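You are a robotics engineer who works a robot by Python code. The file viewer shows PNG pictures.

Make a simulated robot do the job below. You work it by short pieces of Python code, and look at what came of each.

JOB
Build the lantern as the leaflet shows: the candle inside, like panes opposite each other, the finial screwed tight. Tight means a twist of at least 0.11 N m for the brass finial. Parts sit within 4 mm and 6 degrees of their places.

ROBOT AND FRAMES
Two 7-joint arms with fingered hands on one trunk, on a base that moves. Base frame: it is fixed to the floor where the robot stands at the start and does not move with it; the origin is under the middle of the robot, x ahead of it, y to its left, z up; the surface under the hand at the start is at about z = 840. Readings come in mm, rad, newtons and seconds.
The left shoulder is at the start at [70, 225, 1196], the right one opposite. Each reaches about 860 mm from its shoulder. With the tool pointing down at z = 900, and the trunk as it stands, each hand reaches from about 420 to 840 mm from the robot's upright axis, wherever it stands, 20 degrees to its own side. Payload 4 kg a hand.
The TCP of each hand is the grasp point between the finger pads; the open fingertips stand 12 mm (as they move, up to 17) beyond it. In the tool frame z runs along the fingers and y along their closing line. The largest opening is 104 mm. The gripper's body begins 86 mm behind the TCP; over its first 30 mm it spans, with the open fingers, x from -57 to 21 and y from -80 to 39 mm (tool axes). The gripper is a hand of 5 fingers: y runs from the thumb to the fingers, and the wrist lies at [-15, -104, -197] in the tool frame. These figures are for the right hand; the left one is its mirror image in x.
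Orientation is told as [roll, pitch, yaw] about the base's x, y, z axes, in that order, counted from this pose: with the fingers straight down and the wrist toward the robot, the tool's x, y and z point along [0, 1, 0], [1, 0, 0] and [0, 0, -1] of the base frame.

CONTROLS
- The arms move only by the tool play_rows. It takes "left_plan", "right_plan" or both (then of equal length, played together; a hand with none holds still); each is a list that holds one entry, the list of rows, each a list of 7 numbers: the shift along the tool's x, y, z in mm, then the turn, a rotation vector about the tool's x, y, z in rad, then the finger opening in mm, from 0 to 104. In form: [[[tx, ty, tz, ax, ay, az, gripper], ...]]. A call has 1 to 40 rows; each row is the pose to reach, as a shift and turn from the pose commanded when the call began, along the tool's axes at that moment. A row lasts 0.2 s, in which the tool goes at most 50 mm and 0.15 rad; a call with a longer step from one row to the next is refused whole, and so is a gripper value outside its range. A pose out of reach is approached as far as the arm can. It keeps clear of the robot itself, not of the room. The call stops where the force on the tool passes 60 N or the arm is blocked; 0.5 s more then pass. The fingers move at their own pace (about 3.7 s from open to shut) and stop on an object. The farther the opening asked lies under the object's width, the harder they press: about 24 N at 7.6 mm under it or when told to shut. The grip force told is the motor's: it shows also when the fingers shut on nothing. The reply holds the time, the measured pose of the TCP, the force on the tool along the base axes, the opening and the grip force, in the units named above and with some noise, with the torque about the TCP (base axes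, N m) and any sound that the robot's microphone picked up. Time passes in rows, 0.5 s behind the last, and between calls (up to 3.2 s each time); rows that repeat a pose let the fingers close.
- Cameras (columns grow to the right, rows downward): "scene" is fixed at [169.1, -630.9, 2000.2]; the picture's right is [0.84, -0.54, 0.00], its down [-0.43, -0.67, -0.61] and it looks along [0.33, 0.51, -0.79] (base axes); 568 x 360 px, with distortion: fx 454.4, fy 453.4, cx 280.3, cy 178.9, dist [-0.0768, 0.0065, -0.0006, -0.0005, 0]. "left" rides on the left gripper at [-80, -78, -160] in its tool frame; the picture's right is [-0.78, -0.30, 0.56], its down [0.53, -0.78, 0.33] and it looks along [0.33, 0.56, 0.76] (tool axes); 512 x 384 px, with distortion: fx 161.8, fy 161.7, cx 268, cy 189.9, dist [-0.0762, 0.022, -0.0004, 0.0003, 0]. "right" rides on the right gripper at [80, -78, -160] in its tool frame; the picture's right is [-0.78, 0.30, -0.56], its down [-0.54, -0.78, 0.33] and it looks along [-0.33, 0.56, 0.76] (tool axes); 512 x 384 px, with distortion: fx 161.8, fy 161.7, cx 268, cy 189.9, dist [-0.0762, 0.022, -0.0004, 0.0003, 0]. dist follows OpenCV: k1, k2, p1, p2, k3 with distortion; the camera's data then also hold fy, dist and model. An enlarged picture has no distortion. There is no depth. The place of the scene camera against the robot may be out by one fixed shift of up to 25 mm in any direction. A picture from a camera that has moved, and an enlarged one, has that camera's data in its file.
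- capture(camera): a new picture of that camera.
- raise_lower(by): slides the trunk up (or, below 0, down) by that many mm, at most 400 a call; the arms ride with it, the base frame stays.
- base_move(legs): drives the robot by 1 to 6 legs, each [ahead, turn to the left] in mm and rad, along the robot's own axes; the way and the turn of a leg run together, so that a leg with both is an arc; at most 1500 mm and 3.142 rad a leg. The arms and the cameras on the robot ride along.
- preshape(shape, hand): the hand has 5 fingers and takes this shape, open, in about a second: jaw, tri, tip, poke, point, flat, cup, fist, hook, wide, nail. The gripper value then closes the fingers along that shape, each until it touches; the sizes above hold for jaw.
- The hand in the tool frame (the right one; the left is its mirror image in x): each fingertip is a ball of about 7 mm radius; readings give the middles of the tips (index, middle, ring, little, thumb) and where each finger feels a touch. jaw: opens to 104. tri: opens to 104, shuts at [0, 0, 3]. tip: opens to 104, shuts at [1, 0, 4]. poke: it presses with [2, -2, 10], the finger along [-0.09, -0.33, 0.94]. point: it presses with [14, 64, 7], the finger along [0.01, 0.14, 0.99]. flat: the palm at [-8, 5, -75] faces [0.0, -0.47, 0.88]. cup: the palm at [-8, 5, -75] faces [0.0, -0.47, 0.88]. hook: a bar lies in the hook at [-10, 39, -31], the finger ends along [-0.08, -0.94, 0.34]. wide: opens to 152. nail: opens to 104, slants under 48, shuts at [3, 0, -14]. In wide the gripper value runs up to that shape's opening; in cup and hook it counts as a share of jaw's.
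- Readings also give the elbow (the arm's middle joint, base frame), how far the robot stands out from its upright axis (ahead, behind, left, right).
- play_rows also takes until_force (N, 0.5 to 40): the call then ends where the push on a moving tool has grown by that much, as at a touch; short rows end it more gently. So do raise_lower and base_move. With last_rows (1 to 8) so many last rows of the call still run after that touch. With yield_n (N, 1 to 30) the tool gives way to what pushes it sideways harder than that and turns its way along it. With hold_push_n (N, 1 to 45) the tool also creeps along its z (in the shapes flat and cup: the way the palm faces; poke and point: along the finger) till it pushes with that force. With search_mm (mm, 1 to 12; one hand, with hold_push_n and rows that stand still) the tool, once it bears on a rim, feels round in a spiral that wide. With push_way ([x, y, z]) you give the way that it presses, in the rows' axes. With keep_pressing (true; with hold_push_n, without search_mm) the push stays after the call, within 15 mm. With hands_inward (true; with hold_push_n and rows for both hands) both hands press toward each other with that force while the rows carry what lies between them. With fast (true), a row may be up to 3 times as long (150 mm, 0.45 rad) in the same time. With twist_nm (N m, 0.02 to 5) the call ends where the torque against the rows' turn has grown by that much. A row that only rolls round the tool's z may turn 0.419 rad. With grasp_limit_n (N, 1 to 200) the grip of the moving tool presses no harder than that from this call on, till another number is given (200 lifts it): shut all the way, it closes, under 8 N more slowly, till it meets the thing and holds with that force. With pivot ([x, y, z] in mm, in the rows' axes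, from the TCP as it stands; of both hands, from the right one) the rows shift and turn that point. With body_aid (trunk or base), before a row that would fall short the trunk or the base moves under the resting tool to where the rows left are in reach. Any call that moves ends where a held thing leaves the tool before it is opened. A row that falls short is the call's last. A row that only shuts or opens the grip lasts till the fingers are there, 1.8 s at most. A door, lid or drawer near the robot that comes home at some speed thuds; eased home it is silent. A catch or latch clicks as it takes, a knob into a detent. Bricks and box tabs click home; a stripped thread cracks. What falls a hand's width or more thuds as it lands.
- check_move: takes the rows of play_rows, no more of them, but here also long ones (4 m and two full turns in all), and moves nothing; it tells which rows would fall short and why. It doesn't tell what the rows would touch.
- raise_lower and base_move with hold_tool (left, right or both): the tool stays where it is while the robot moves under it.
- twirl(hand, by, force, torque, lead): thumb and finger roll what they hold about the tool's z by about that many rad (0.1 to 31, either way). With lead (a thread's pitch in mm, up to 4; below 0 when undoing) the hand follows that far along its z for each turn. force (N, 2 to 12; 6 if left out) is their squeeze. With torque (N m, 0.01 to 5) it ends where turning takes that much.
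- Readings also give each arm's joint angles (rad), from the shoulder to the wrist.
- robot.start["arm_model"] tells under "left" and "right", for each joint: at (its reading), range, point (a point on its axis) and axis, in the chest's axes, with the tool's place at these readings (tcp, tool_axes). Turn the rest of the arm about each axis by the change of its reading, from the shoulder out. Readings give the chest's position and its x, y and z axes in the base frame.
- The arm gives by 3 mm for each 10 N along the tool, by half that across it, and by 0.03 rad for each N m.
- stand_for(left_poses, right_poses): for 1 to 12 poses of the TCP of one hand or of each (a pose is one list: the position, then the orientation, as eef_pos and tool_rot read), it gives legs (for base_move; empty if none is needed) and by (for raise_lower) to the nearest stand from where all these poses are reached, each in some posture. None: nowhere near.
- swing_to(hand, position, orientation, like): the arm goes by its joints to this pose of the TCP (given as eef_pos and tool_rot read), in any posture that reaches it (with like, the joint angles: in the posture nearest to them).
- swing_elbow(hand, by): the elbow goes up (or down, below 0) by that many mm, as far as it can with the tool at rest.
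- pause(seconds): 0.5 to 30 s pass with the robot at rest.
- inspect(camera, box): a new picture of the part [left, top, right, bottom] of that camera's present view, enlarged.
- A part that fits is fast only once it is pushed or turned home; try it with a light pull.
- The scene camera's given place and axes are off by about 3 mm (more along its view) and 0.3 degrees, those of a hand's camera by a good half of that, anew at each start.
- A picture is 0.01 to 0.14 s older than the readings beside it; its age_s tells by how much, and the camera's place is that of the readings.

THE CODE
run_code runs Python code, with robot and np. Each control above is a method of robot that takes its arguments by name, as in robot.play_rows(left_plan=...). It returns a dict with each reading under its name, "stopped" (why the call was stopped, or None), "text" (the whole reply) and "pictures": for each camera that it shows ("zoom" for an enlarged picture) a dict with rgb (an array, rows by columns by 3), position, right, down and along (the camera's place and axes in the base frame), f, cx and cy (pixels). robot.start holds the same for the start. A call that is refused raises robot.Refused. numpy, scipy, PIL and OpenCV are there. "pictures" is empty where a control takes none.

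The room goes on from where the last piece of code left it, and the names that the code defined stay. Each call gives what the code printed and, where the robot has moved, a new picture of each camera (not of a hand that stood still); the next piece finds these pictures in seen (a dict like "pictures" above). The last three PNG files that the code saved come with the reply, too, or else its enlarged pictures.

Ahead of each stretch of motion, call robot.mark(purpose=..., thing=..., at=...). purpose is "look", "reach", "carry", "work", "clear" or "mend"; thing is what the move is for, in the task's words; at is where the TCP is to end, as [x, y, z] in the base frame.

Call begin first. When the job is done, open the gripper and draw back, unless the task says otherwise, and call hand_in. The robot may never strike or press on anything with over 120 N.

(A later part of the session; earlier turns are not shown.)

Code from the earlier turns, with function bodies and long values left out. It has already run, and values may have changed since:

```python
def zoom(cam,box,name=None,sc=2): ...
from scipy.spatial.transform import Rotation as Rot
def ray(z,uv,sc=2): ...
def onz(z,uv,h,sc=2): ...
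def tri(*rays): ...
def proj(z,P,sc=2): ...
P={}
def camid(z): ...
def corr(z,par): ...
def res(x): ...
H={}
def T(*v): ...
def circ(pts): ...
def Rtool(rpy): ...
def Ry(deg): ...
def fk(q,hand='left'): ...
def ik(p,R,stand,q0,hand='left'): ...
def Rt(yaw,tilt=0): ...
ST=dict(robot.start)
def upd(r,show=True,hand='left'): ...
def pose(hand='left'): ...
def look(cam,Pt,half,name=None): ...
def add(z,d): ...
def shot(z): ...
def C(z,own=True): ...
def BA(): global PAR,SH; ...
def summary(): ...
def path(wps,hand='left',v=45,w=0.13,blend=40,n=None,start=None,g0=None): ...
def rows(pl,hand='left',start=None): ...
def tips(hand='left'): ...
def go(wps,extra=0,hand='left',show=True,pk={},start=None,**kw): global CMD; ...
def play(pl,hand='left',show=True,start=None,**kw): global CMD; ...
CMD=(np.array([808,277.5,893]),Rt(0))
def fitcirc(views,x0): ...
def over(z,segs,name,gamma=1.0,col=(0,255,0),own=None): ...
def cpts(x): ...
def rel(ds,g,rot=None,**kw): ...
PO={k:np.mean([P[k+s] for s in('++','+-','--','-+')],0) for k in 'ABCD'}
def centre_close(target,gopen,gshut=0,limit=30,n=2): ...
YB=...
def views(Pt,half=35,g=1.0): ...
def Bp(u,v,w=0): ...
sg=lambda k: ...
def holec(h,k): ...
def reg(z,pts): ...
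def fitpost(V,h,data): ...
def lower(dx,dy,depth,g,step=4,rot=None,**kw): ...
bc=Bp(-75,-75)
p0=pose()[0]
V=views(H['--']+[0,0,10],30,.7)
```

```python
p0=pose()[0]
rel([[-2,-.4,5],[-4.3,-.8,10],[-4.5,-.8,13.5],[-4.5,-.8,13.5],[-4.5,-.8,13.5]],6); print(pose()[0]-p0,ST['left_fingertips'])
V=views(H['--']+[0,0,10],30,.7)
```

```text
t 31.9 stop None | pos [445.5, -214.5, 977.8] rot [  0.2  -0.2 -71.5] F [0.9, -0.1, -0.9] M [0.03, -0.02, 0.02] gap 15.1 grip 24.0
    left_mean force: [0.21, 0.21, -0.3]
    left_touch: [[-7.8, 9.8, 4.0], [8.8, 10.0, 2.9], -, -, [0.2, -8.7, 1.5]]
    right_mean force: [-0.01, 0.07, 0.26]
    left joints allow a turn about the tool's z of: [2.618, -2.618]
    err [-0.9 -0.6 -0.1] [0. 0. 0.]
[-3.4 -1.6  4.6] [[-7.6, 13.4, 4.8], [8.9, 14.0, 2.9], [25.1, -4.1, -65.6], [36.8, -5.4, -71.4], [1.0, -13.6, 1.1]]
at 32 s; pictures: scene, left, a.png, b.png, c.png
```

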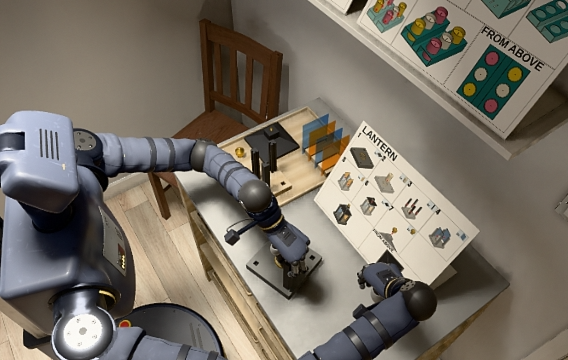

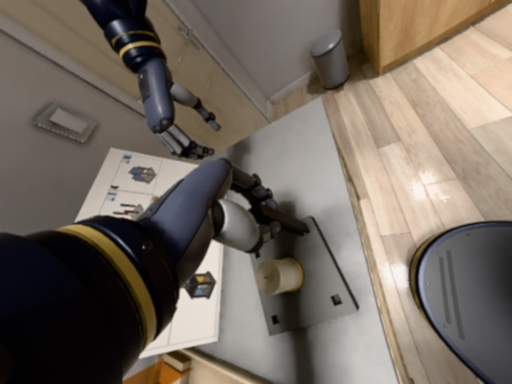

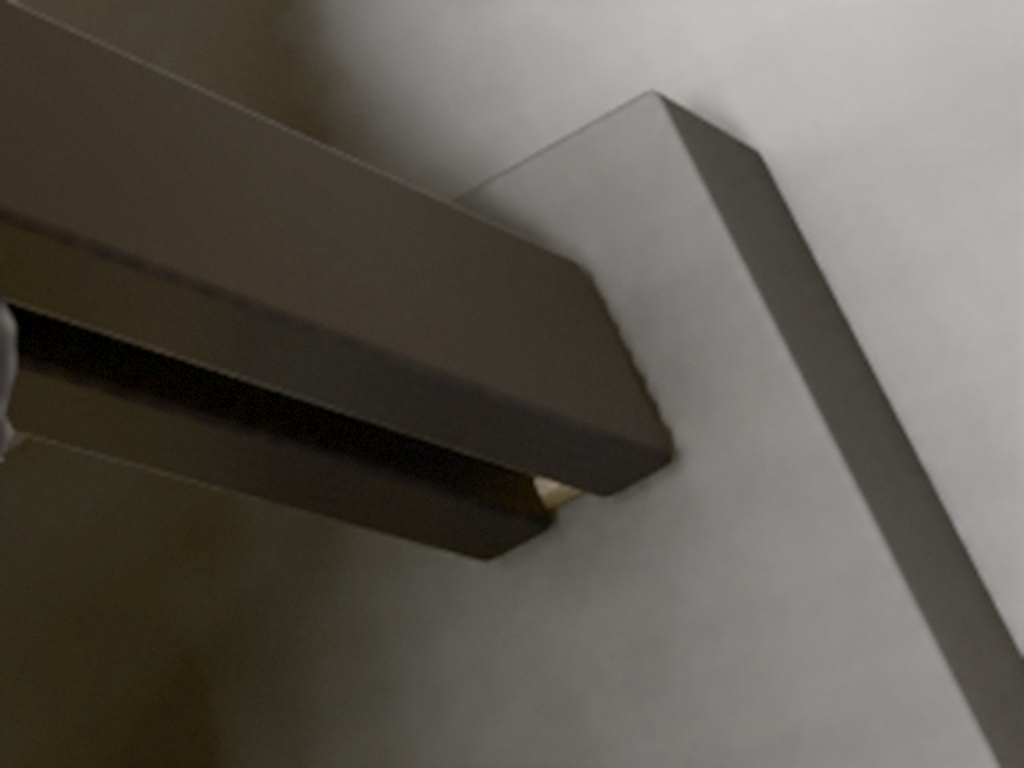

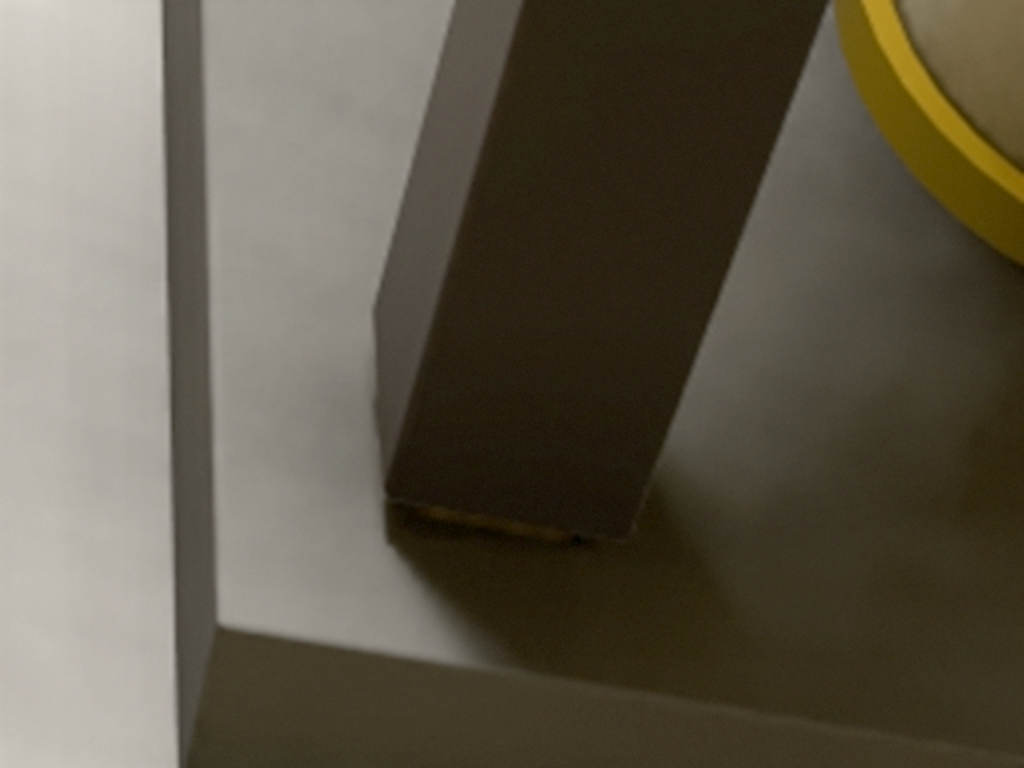

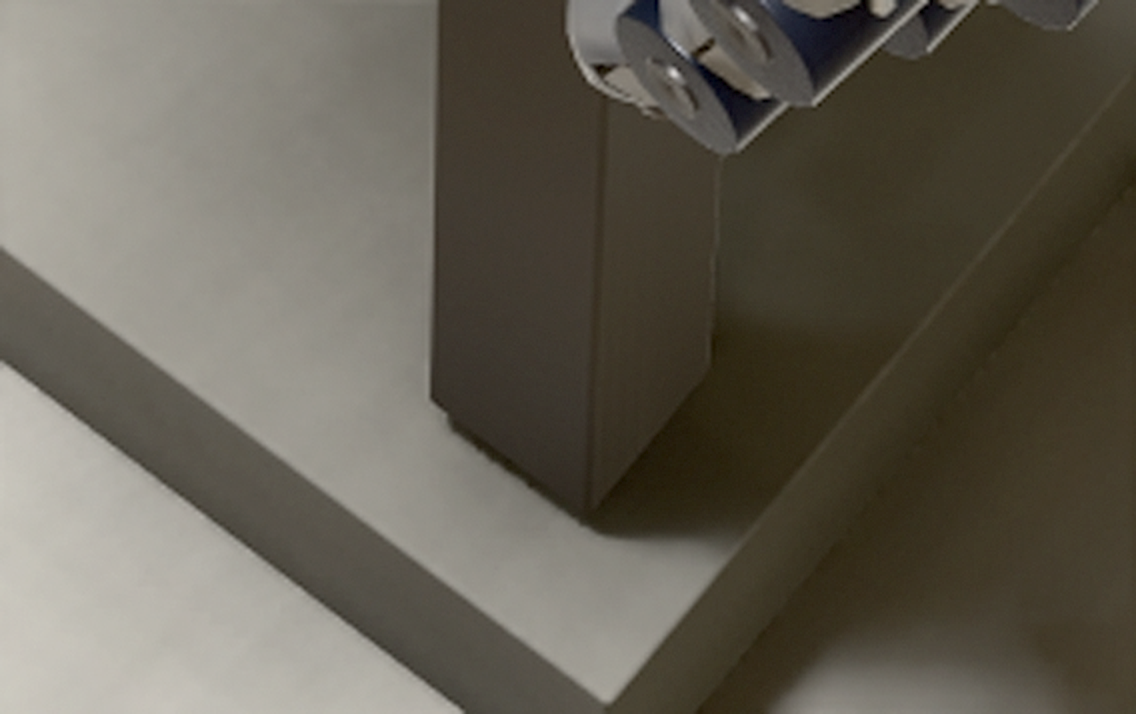

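```python
robot.mark(purpose='carry',thing='post',at=[446,-214,974.5])
lower(0.3,0,6,6,step=2,until_force=3)
def release_to(key,yaw):
    global CMD
    p,R=CMD; R=Rt(YB-90)
    robot.mark(purpose='clear',thing='post',at=(p+[0,0,60]).tolist())
    play([(p,R,36)],show=False)
    g=np.r_[PO[key][:2],977]
    robot.mark(purpose='reach',thing='post',at=g.tolist())
    go([(np.r_[p[:2],1045],R,36,2.2),(g+[0,0,68],Rt(yaw),36),(g+[0,0,8],Rt(yaw),36,2.8)],extra=1,pk=dict(blend=28))
release_to('A',0)
za=look('left',PO['A'],45); over(za,[[P['A'+s] for s in ('++','+-','--','-+','++')]],'a.png',.7)
zb_=look('right',H['--']+[0,0,70],85,'b.png')
```

```text
t 33.3 stop stopped in row 3 (left hand): the force on the tool changed by as much as was asked; the commanded pose now lies on the row's line, as far along as the tool got | pos [446.6, -215.4, 974.4] rot [  0.2  -0.2 -71.5] F [0.8, 0.6, 0.9] M [0.0, -0.01, 0.01] gap 15.1 grip 24.1
    left_touch: [[-7.5, 9.3, 3.3], [9.1, 9.6, 3.0], -, -, [1.0, -7.6, 2.1]]
    left joints allow a turn about the tool's z of: [2.618, -2.618]
    stopped in row 3 (left hand): the force on the tool changed by as much as was asked; the commanded pose now lies on the row's line, as far along as the tool got
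t 37.7 stop None | pos [623.8, 142.4, 982.6] rot [ 0.2  0.3 -0.1] F [-0.4, 0.3, -0.5] M [-0.02, -0.02, 0.0] gap 35.2 grip 0.0
    left joints allow a turn about the tool's z of: [3.665, -2.443]
    err [-0.1  2.4 -2.4] [ 0.2  0.3 -0.1]
at 38 s; pictures: scene, left, a.png, b.png
```

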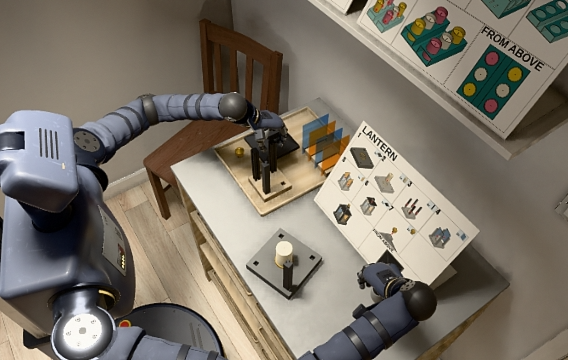

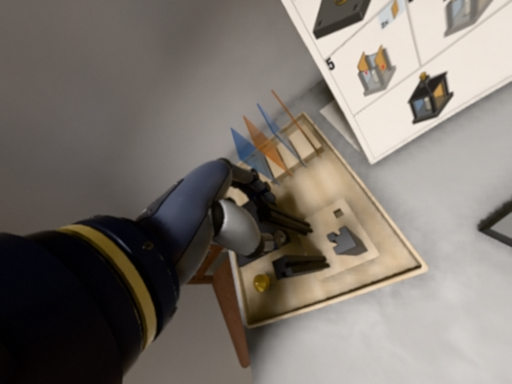

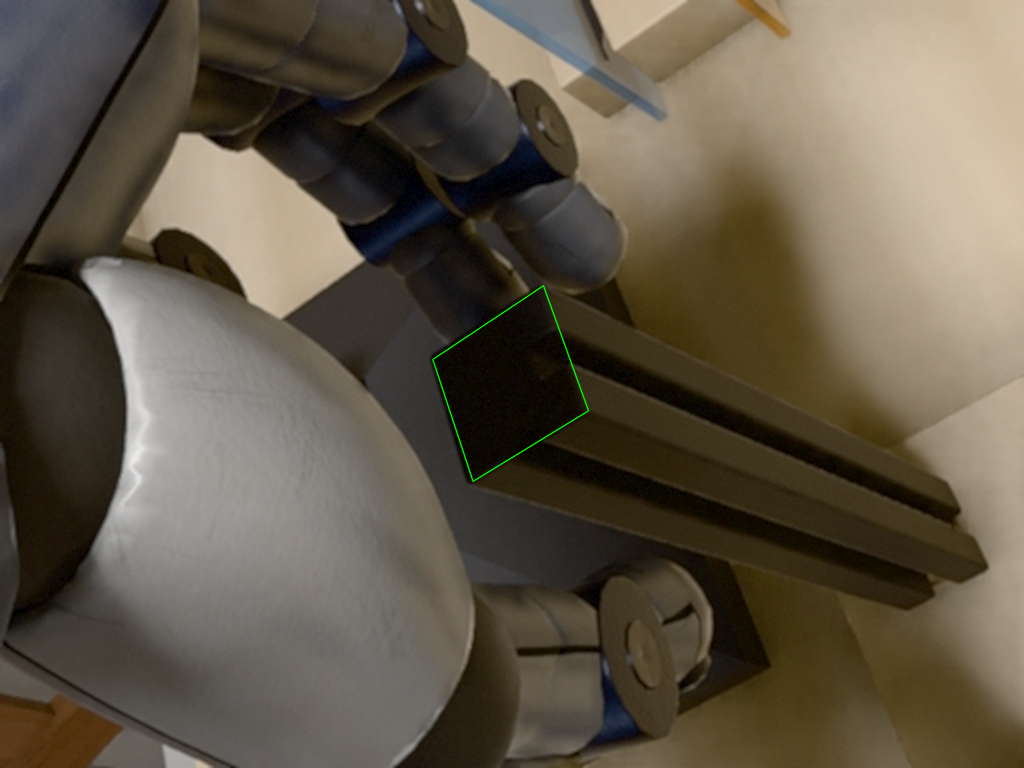

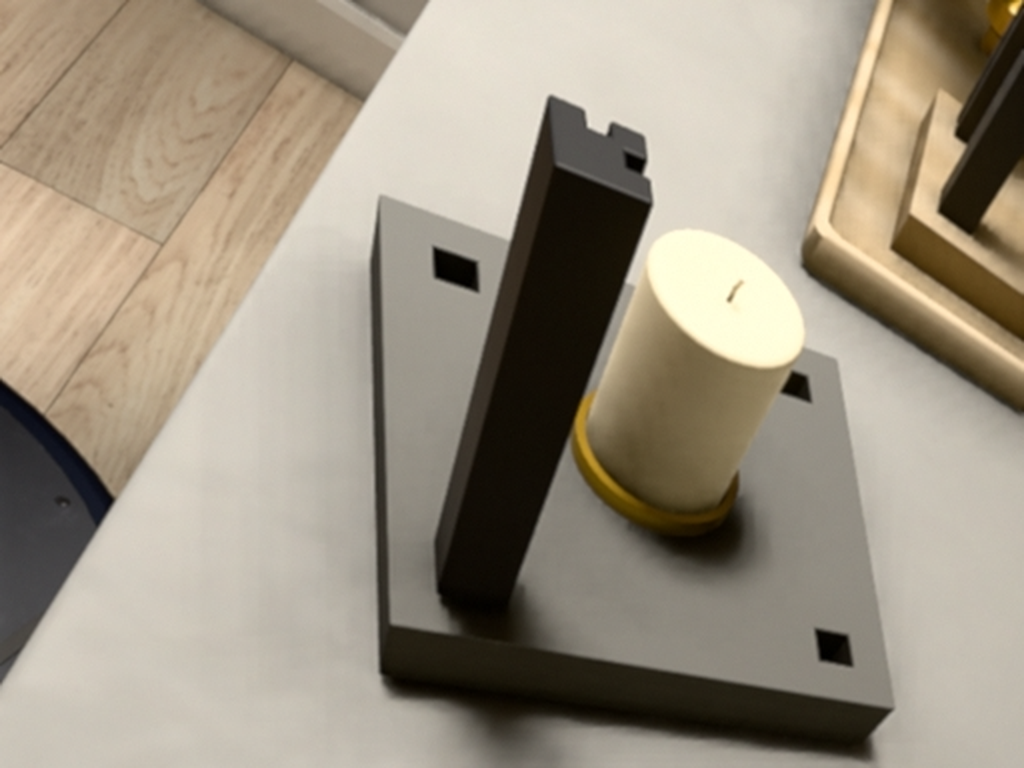

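```python
def settle(target,g,k=.7):
    p,R=pose(); d=(np.array(target)-p)*[k,k,1]; c,Rc=CMD
    play([(c+d*[.8,.8,.5],Rc,g),(c+d,Rc,g)],show=False); e=pose()[0]-target; print('settled err',e); return e
def shut(g,limit=30):
    play([(CMD[0],CMD[1],g)],grasp_limit_n=limit); print(ST['left_fingertips'])
e=settle(np.r_[PO['A'][:2],976],36)
if np.abs(e[:2]).max()<1.5: shut(6)
```

```text
settled err [0.1 0.8 0.1]
t 39.8 stop None | pos [624.2, 141.0, 976.1] rot [ 0.2  0.2 -0.1] F [0.4, 0.8, 0.3] M [0.01, -0.04, -0.02] gap 13.8 grip 24.3
    left_mean force: [0.08, -0.27, -0.09]
    left_touch: [[-9.4, 9.1, 3.1], [8.5, 10.1, 2.9], -, -, [-0.3, -9.3, 2.4]]
    right_mean force: [-0.08, -0.17, -0.13]
    left joints allow a turn about the tool's z of: [3.665, -2.094]
    err [ 0.3  2.7 -2.3] [ 0.2  0.2 -0.1]
[[-9.5, 12.9, 3.5], [10.7, 14.1, 3.4], [25.5, -7.0, -61.2], [35.7, -7.2, -66.4], [0.5, -13.0, 1.7]]
at 40 s; pictures: scene, left
```

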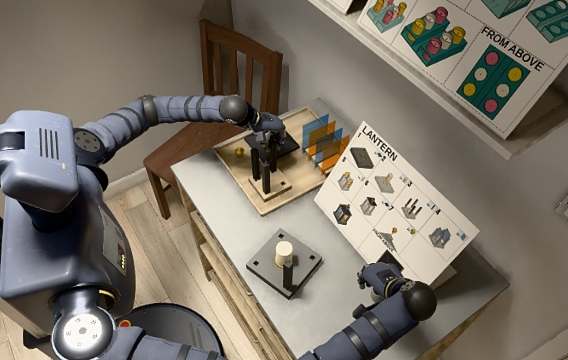

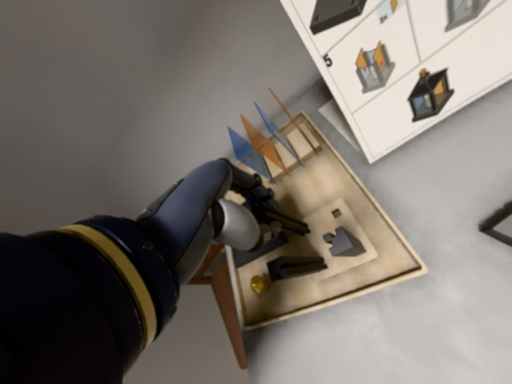

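```python
def carry_post(h,mid=None):
    global CMD
    CMD=pose(); p,R=CMD; Rp=Rt(YB-90)
    tp=np.array(ST['left_fingertips']); off=((tp[0]+tp[1])/2+tp[4])/2*[1,1,0]
    tgt=np.r_[H[h][:2],999]-Rp@off
    robot.mark(purpose='carry',thing='post',at=[*tgt[:2].tolist(),975.5])
    w=[(p+[0,0,25],R,6,2),(p+[0,0,70],R,6)]+([(np.array(mid),Rp,6)] if mid else [])+[(tgt+[0,0,48],Rp,6),(tgt,Rp,6,2.5)]
    go(w,extra=1,pk=dict(blend=24)); print(ST['left_fingertips'])
    return views(H[h]+[0,0,12],30,.7)
V=carry_post('+-')
```

```text
t 43.7 stop None | pos [549.7, -180.4, 1001.6] rot [  0.2   0.1 -71.3] F [-0.5, -0.2, 0.5] M [0.02, 0.02, 0.0] gap 9.7 grip 9.7
    left_touch: [[-7.4, 9.9, 4.3], [3.7, 7.3, 3.1], -, -, [-1.3, -6.5, 2.6]]
    left joints allow a turn about the tool's z of: [1.571, -2.618]
    err [-0.6 -1.1  2.6] [ 0.2 -0.2  0.2]
[[-8.7, 13.1, 4.2], [9.3, 9.6, 2.9], [25.1, -4.1, -65.5], [36.4, -5.5, -69.5], [0.9, -12.5, 2.0]]
at 44 s; pictures: scene, left, a.png, b.png, c.png
```

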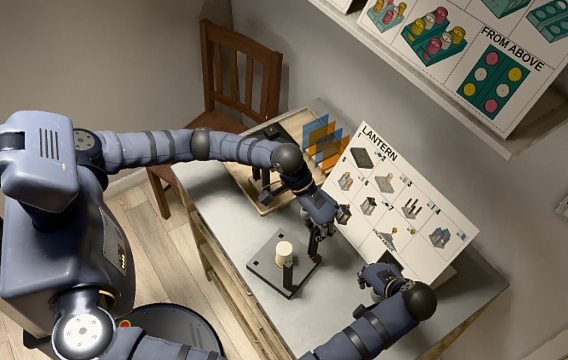

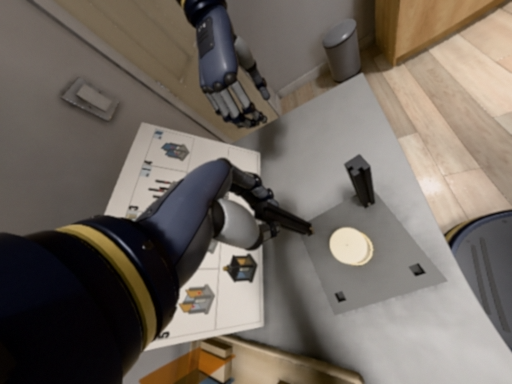

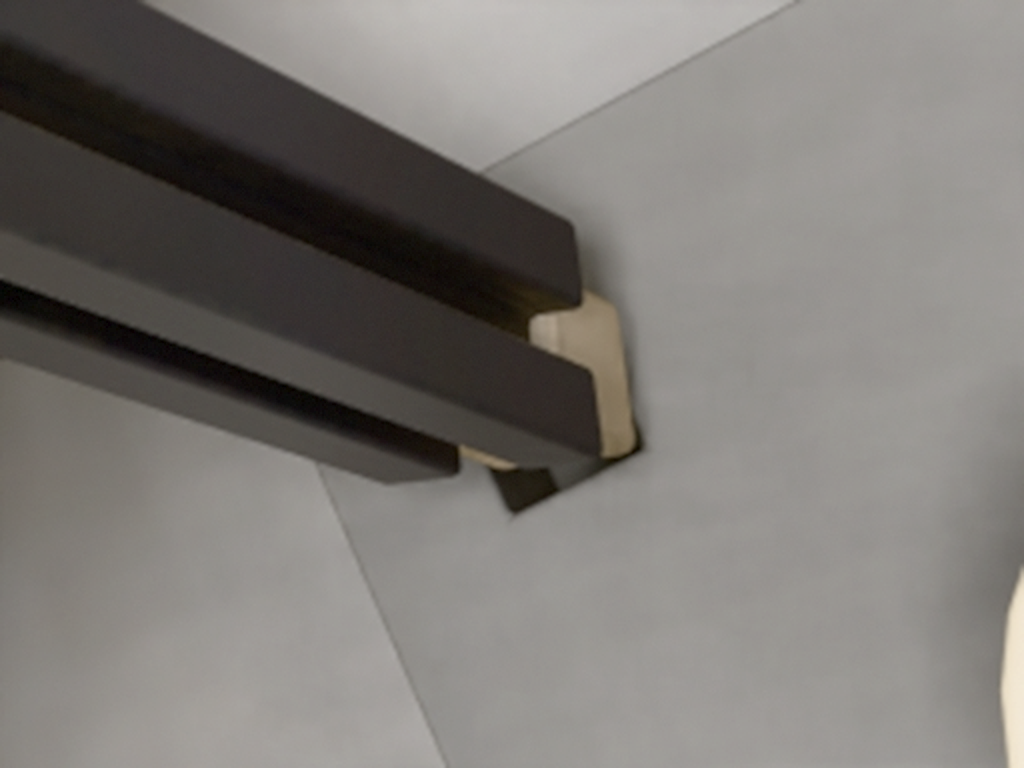

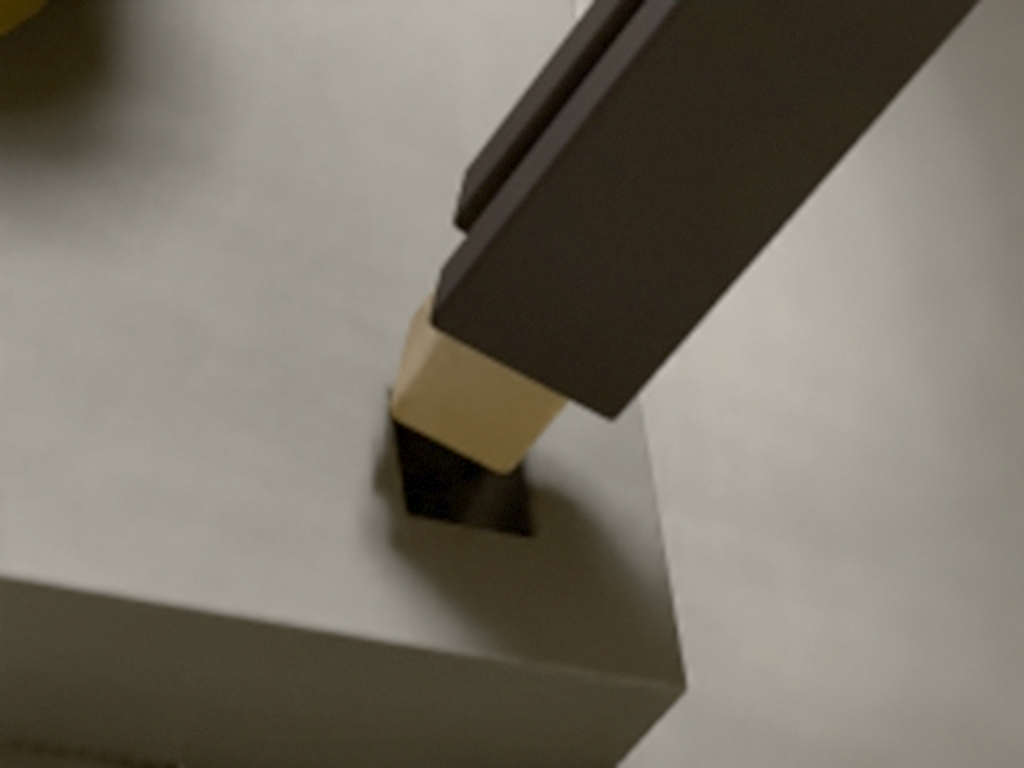

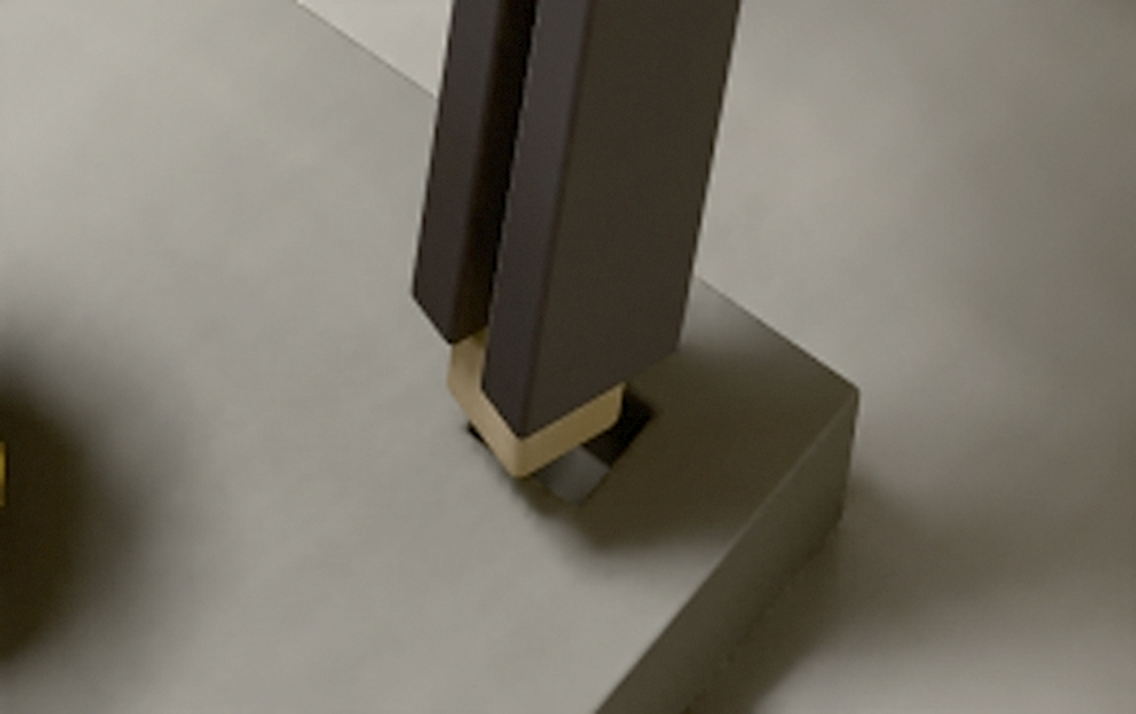

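```python
bc=Bp(75,-75)
tip,rv=fitpost(V,'+-',[dict(h={'++':(511,517),'-+':(645,447)},s={'--':(573,222),'-+':(602,459),'++':(385,484)},p={'--':(617,304),'-+':(637,452)}),
dict(x=[(bc,(686,686))],h={'-+':(388,392),'--':(407,514),'+-':(535,537)},s={'-+':(452,222),'--':(431,324),'+-':(613,421)},p={'--':(390,415),'+-':(508,477)}),
dict(x=[(bc,(861,391))],h={'-+':(465,430),'--':(577,506),'+-':(657,414)},s={'-+':(411,293),'--':(521,441),'+-':(680,349)},p={'-+':(446,388),'--':(514,481),'+-':(621,420)})])
```

```text
reg left [13.1  2.5] res 3.25
  reg right [-2.3 -2.1] res 4.5
  reg scene [-1.8 -2.2] res 4.0
shoulder [ 547.5 -179.8  888.6] rot [ -0.7   1.  -18.8] dims [ 8.4  5.8 14.5] maxres 12.9 tip-hole [-3.7 -0.5  7.8]
at 44 s; pictures: none, as the robot has not moved
```

```python
tip,rv=fitpost(V,'+-',[dict(h={'++':(511,517),'-+':(645,447)},s={'--':(573,222),'-+':(602,459),'++':(385,484)},p={'--':(617,304),'-+':(637,452)}),
dict(x=[(bc,(686,686))],h={'-+':(388,392),'--':(407,514),'+-':(535,537)},s={'-+':(465,174),'--':(431,324),'+-':(613,421)},p={'--':(390,415),'+-':(508,477)}),
dict(x=[(bc,(861,391))],h={'-+':(465,430),'--':(577,506),'+-':(657,414)},s={'-+':(411,293),'--':(521,441),'+-':(680,349)},p={'-+':(446,388),'--':(514,481),'+-':(621,420)})])
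z=look('left',pose()[0],40); over(z,[],'a.png',.6)
z=look('right',pose()[0],45); over(z,[],'b.png',.6)
```

```text
reg left [13.1  2.5] res 3.25
  reg right [-2.3 -2.1] res 4.5
  reg scene [-1.8 -2.2] res 4.0
shoulder [ 547.3 -179.8  890.1] rot [ -0.1   1.3 -18.9] dims [ 8.7  5.8 15.7] maxres 1.3 tip-hole [-4.  -0.4  8.1]
at 44 s; pictures: a.png, b.png
```

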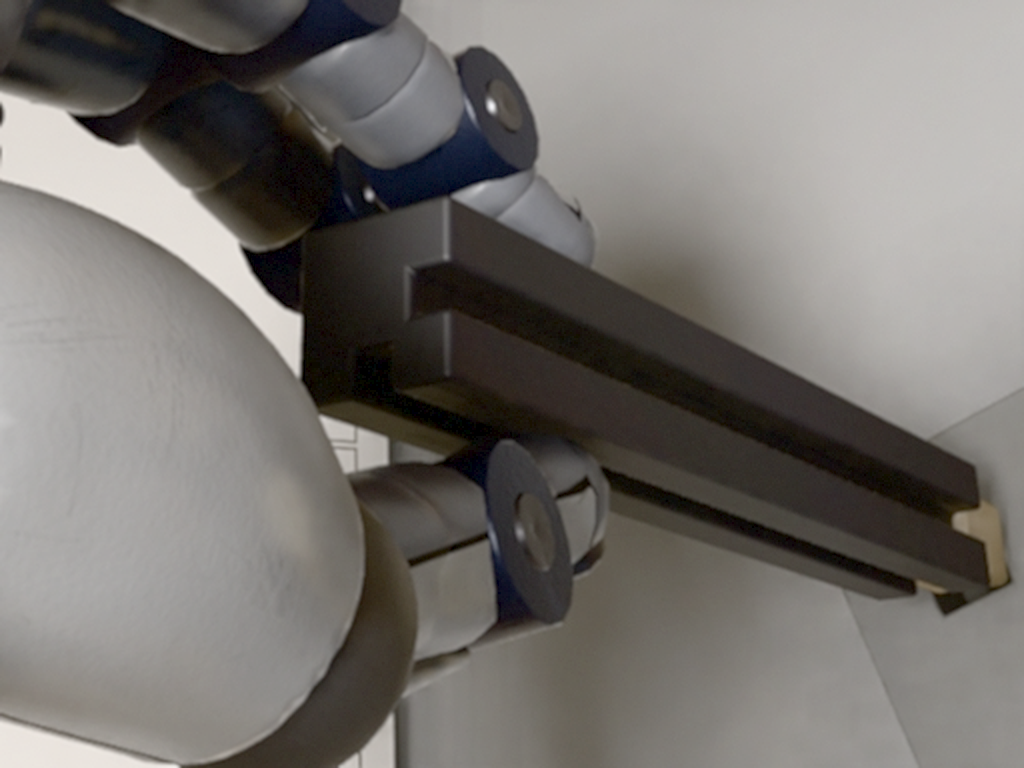

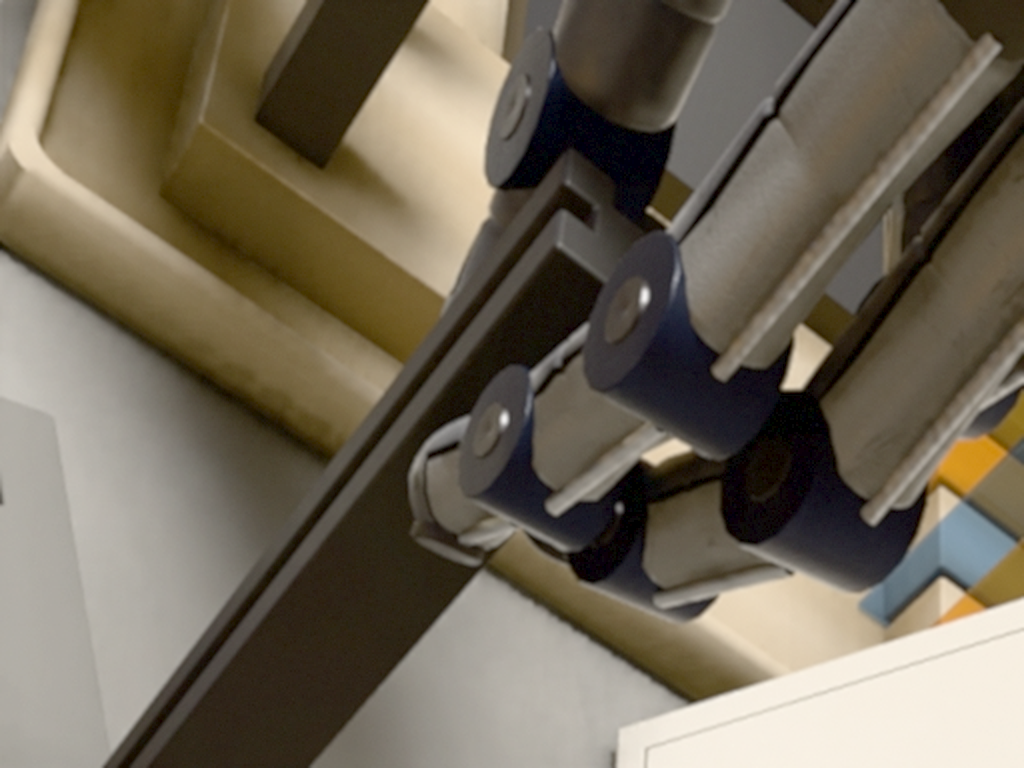

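```python
def align(point,target,rotv,g,n=None,**kw):
    """move the held point to target, and turn the held thing by rotv (base axes) about it"""
    p,R=pose(); c,Rc=CMD; n=n or max(2,int(np.ceil(np.linalg.norm(rotv)/.09)))
    pl=[]
    for i in range(1,n+1):
        s=i/n; dR=Rot.from_rotvec(np.array(rotv)*s).as_matrix()
        pn=point+(np.array(target)-point)*s+dR@(p-point)
        pl.append((c+pn-p,dR@Rc,g))
    play(pl,**kw); p2,R2=pose(); now=p2+R2@R.T@(point-p); print('point err',now-target); return now
now=align(tip,Bp(55,-55,4.5),-rv,6)
print(ST['left_fingertips'])
V=views(H['+-']+[0,0,12],30,.7)
```

```text
t 44.8 stop None | pos [553.0, -179.1, 996.9] rot [  1.5  -0.7 -52.3] F [0.0, 0.6, -0.6] M [0.0, -0.06, 0.0] gap 10.0 grip 9.3
    left_touch: [[-6.4, 9.6, 4.1], [4.3, 8.3, 2.4], -, -, [-0.9, -7.4, 2.5]]
    left joints allow a turn about the tool's z of: [1.92, -2.443]
    err [ 1.4 -0.5  1.5] [ 0.  -0.3  0.3]
point err [ 2.6  0.1 -1.1]
[[-8.7, 13.1, 4.2], [9.3, 9.6, 2.9], [25.1, -4.1, -65.5], [36.4, -5.5, -69.5], [0.9, -12.5, 2.0]]
at 45 s; pictures: scene, left, a.png, b.png, c.png
```

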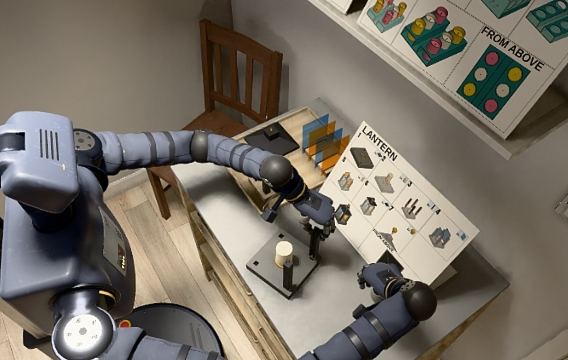

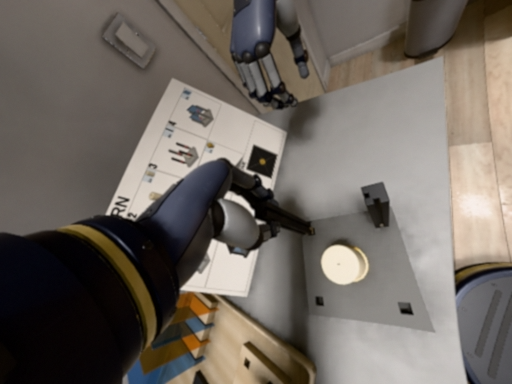

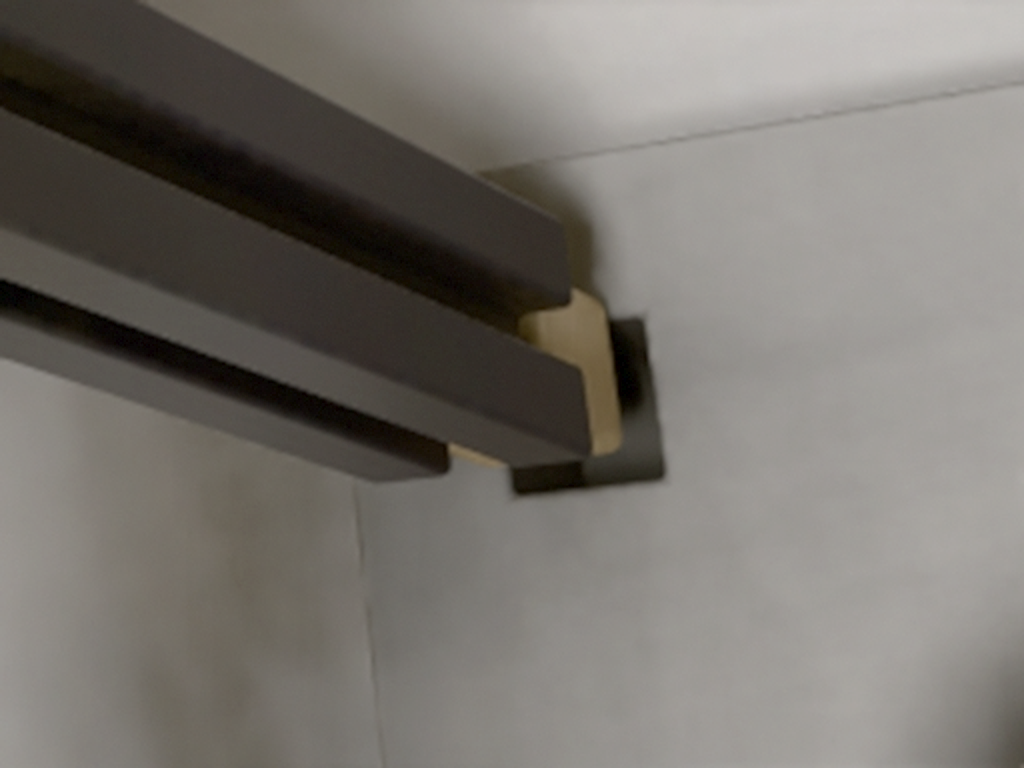

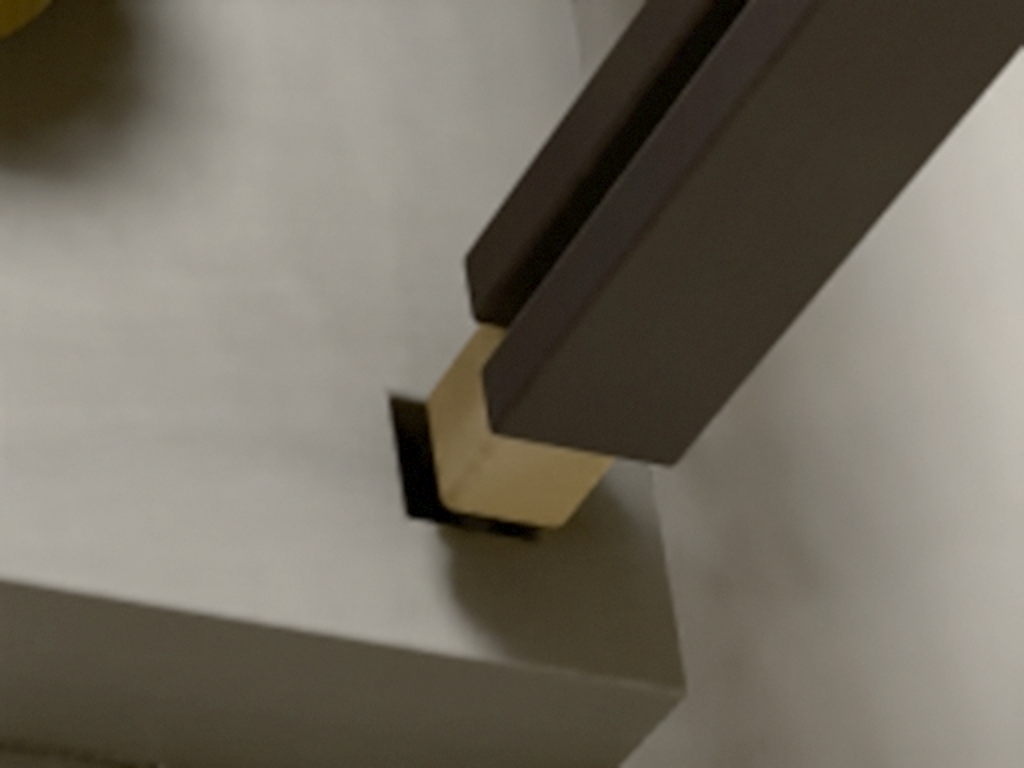

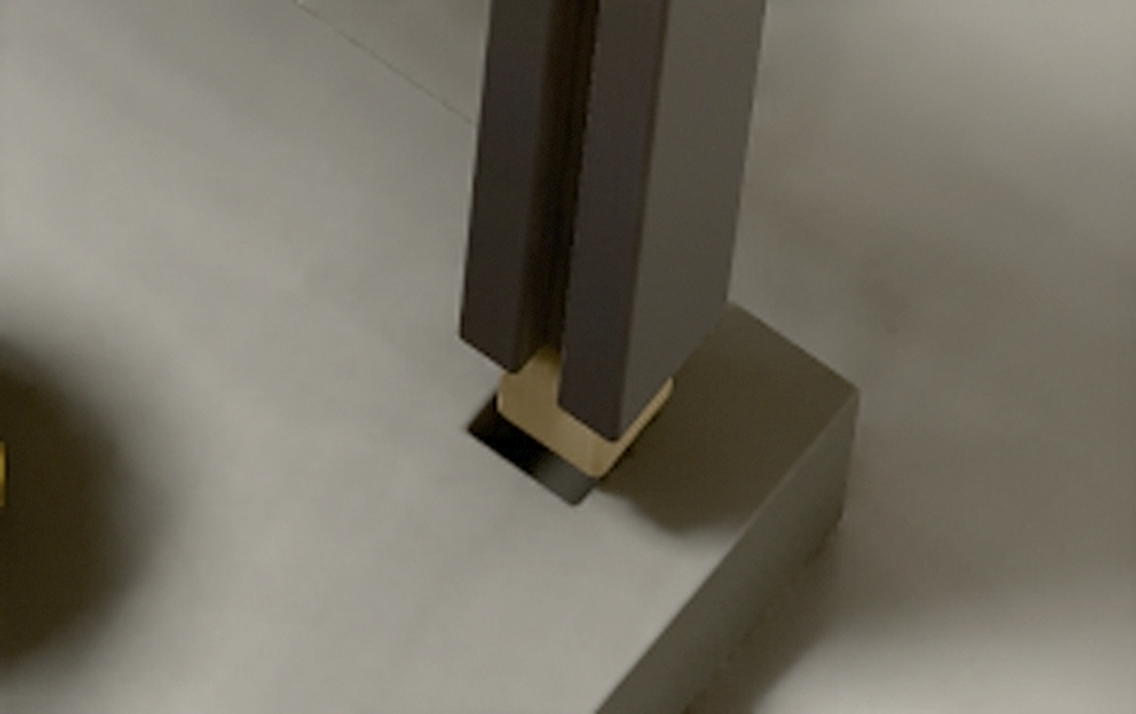

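```python
tip,rv=fitpost(V,'+-',[dict(h={'++':(515,496),'-+':(666,477),'--':(645,315)},s={'--':(563,222),'-+':(592,457),'++':(374,482)},p={'--':(605,303),'-+':(625,450)}),
dict(x=[(bc,(686,690))],h={'-+':(388,394),'--':(407,517),'+-':(538,541)},s={'-+':(464,259),'--':(491,431),'+-':(675,466)},p={'--':(441,508),'+-':(560,531)}),
dict(x=[(bc,(861,391))],h={'-+':(465,430),'--':(576,507)},s={'-+':(457,336),'--':(617,443)},p={'-+':(496,408),'--':(598,480),'+-':(674,389)})])
now=align(tip,Bp(55,-55,1.8)+(tip-Bp(55,-55))*[.2,.2,0],np.zeros(3),6)
```

```text
reg left [-10.3  -4.1] res 3.25
  reg right [-3.3 -2.2] res 3.75
  reg scene [-2.2 -1.4] res 2.75
shoulder [ 552.5 -180.3  885.4] rot [-0.6  0.  -0. ] dims [ 8.8  5.8 15.5] maxres 1.7 tip-hole [ 1.6 -1.1  3.6]
t 45.4 stop None | pos [549.3, -177.4, 995.2] rot [  1.5  -0.8 -52.4] F [-0.2, -0.2, 0.6] M [-0.01, 0.03, -0.05] gap 10.3 grip 9.5
    left_touch: [[-6.7, 9.4, 3.8], [4.3, 7.9, 3.2], -, -, [-1.2, -7.3, 2.8]]
    left joints allow a turn about the tool's z of: [1.92, -2.443]
    err [-1.   0.4  1.6] [-0.  -0.4  0.2]
point err [-2.4  0.7  0.1]
at 45 s; pictures: scene
```

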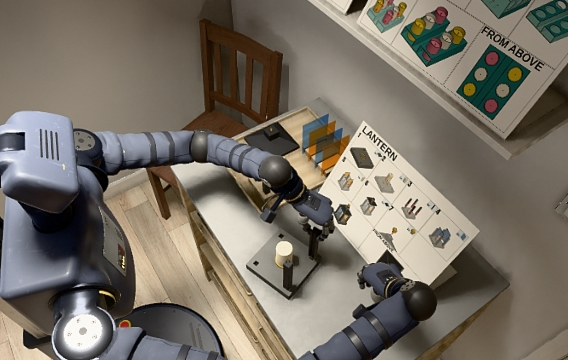

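```python
p0,R0_=pose(); tipT=R0_.T@(now-p0)
def tipnow(): p,R=pose(); return p+R@tipT
rel([[1.0,0,-.5],[1.0,0,-2],[1.0,0,-4],[1,0,-7],[1,0,-11],[1,0,-15],[1,0,-18],[1,0,-21]],6,until_force=2.5); print(tipnow()-Bp(55,-55))
V=views(H['+-']+[0,0,12],30,.7)
```

```text
t 47.7 stop stopped in row 8 (left hand): the force on the tool changed by as much as was asked; the commanded pose now lies on the row's line, as far along as the tool got | pos [550.1, -176.0, 977.8] rot [  1.5  -0.8 -52.4] F [-0.6, 0.2, 0.4] M [0.02, 0.0, -0.04] gap 10.3 grip 10.9
    left_touch: [[-8.3, 9.9, 4.0], [2.6, 7.1, 3.1], -, -, [-1.3, -7.2, 3.8]]
    left joints allow a turn about the tool's z of: [1.92, -2.443]
    stopped in row 8 (left hand): the force on the tool changed by as much as was asked; the commanded pose now lies on the row's line, as far along as the tool got
[ -1.2   1.9 -15.5]
at 48 s; pictures: scene, left, a.png, b.png, c.png
```

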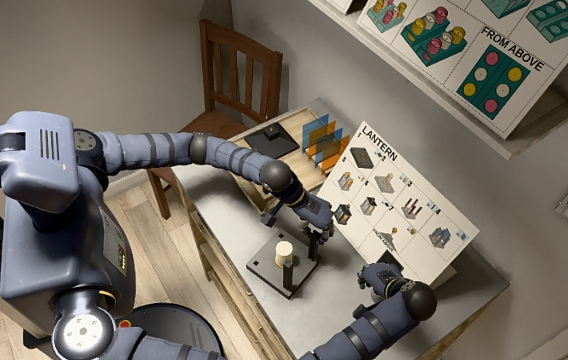

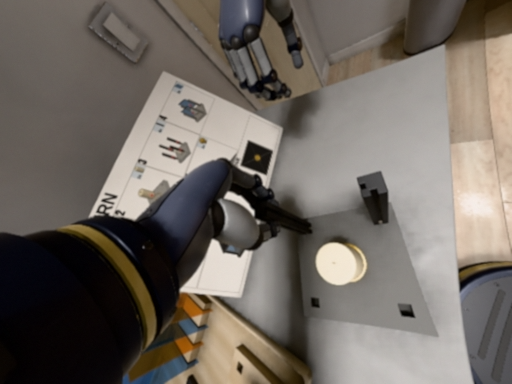

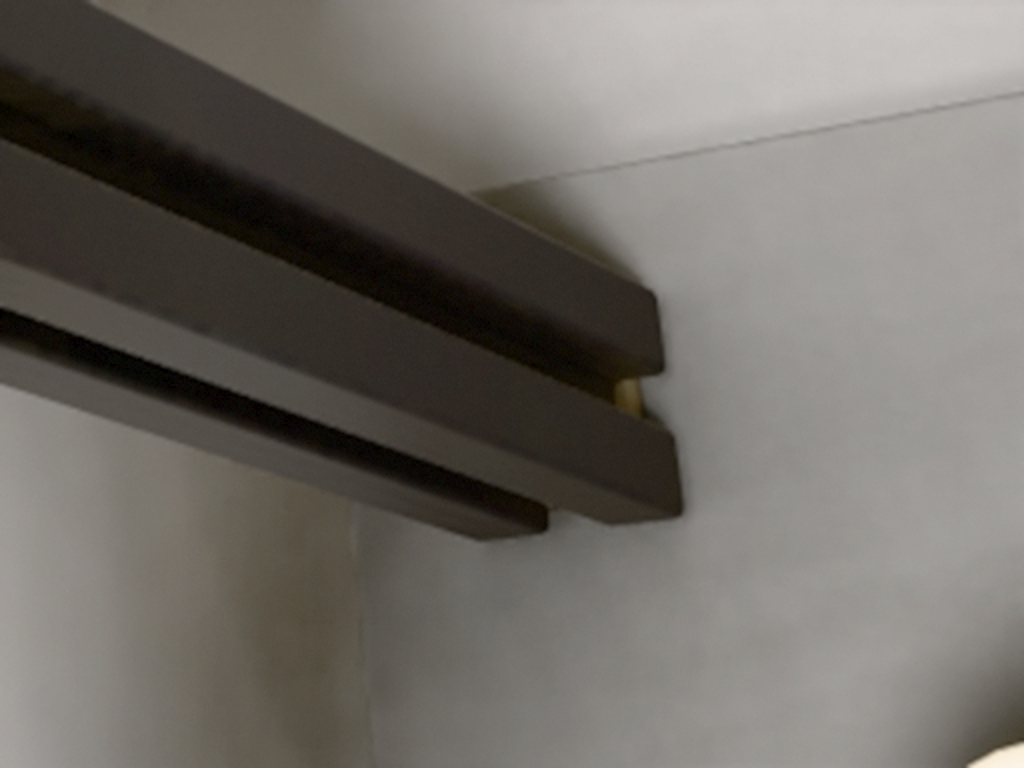

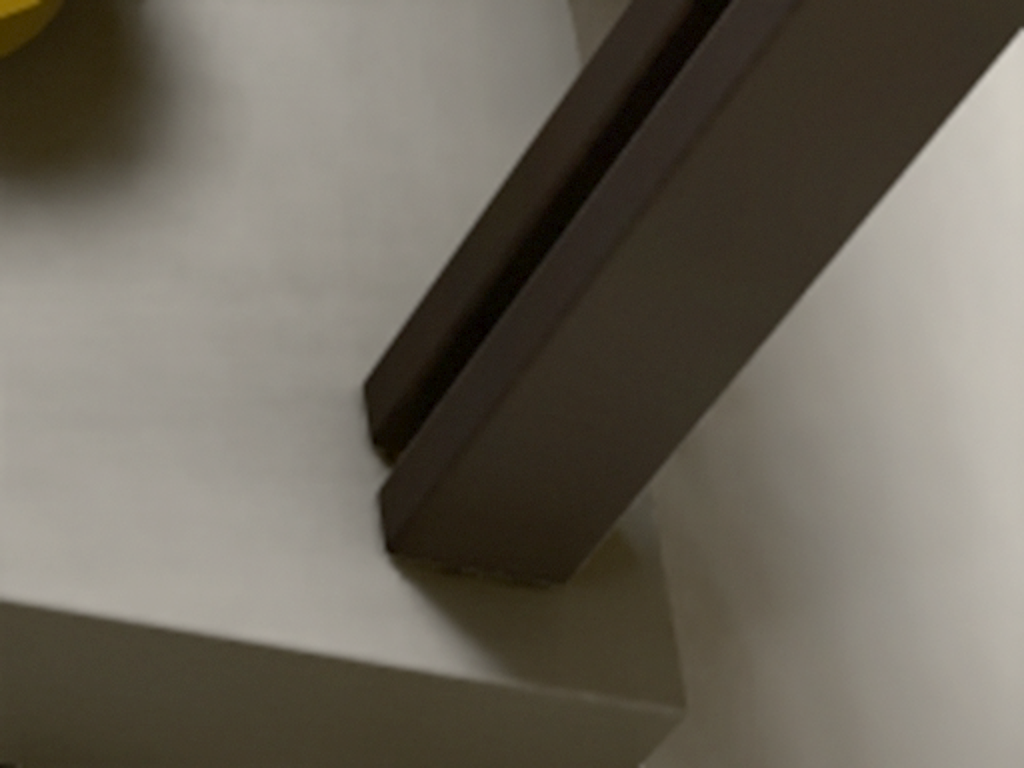

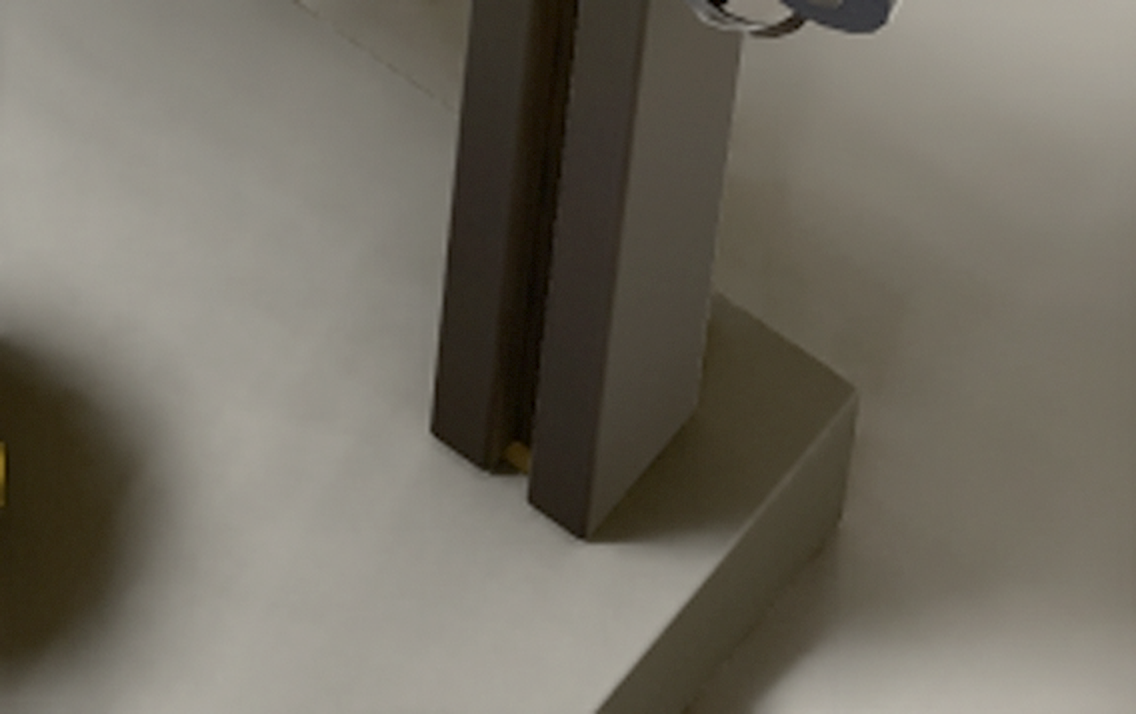

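```python
p,R=CMD
robot.mark(purpose='clear',thing='post',at=(p+[0,0,60]).tolist())
pl=[(p,R,36)]*3+path([(np.r_[p[:2],1045],R,36,2.2),([560,60,1050],Rt(-80),60)],start=CMD,blend=28)
play(pl,show=False)
g=np.r_[PO['B'][:2],976]
robot.mark(purpose='reach',thing='post',at=g.tolist())
upd(robot.preshape(shape='tip',hand='left')); print(ST['left_fingertips'])
CMD=pose()
pl=path([(g+[0,0,50],Rt(-90),36,7)],start=CMD); play(pl); print(ST['left_fingertips'])
```

```text
t 52.5 stop None | pos [560.2, 59.9, 1050.9] rot [ -0.4   0.  -80. ] F [0.2, -1.3, -0.2] M [-0.01, -0.03, -0.05] gap 103.0 grip 0.1
[[-1.5, 57.8, 3.2], [9.3, -3.9, -43.0], [24.9, -6.7, -55.9], [37.0, -8.0, -61.7], [0.5, -58.6, 1.4]]
t 54.8 stop None | pos [564.8, 137.5, 1024.5] rot [  0.   -0.2 -90.1] F [1.0, -0.1, -0.1] M [-0.01, 0.0, 0.03] gap 37.2 grip 0.1
    left joints allow a turn about the tool's z of: [2.269, -3.491]
    err [ 0.8 -2.8 -1.5] [-0.2  0.  -0.1]
[[0.4, 24.7, 3.2], [8.9, -4.9, -47.4], [24.9, -6.9, -54.8], [37.0, -8.7, -61.7], [0.2, -25.9, 3.3]]
at 55 s; pictures: scene, left
```

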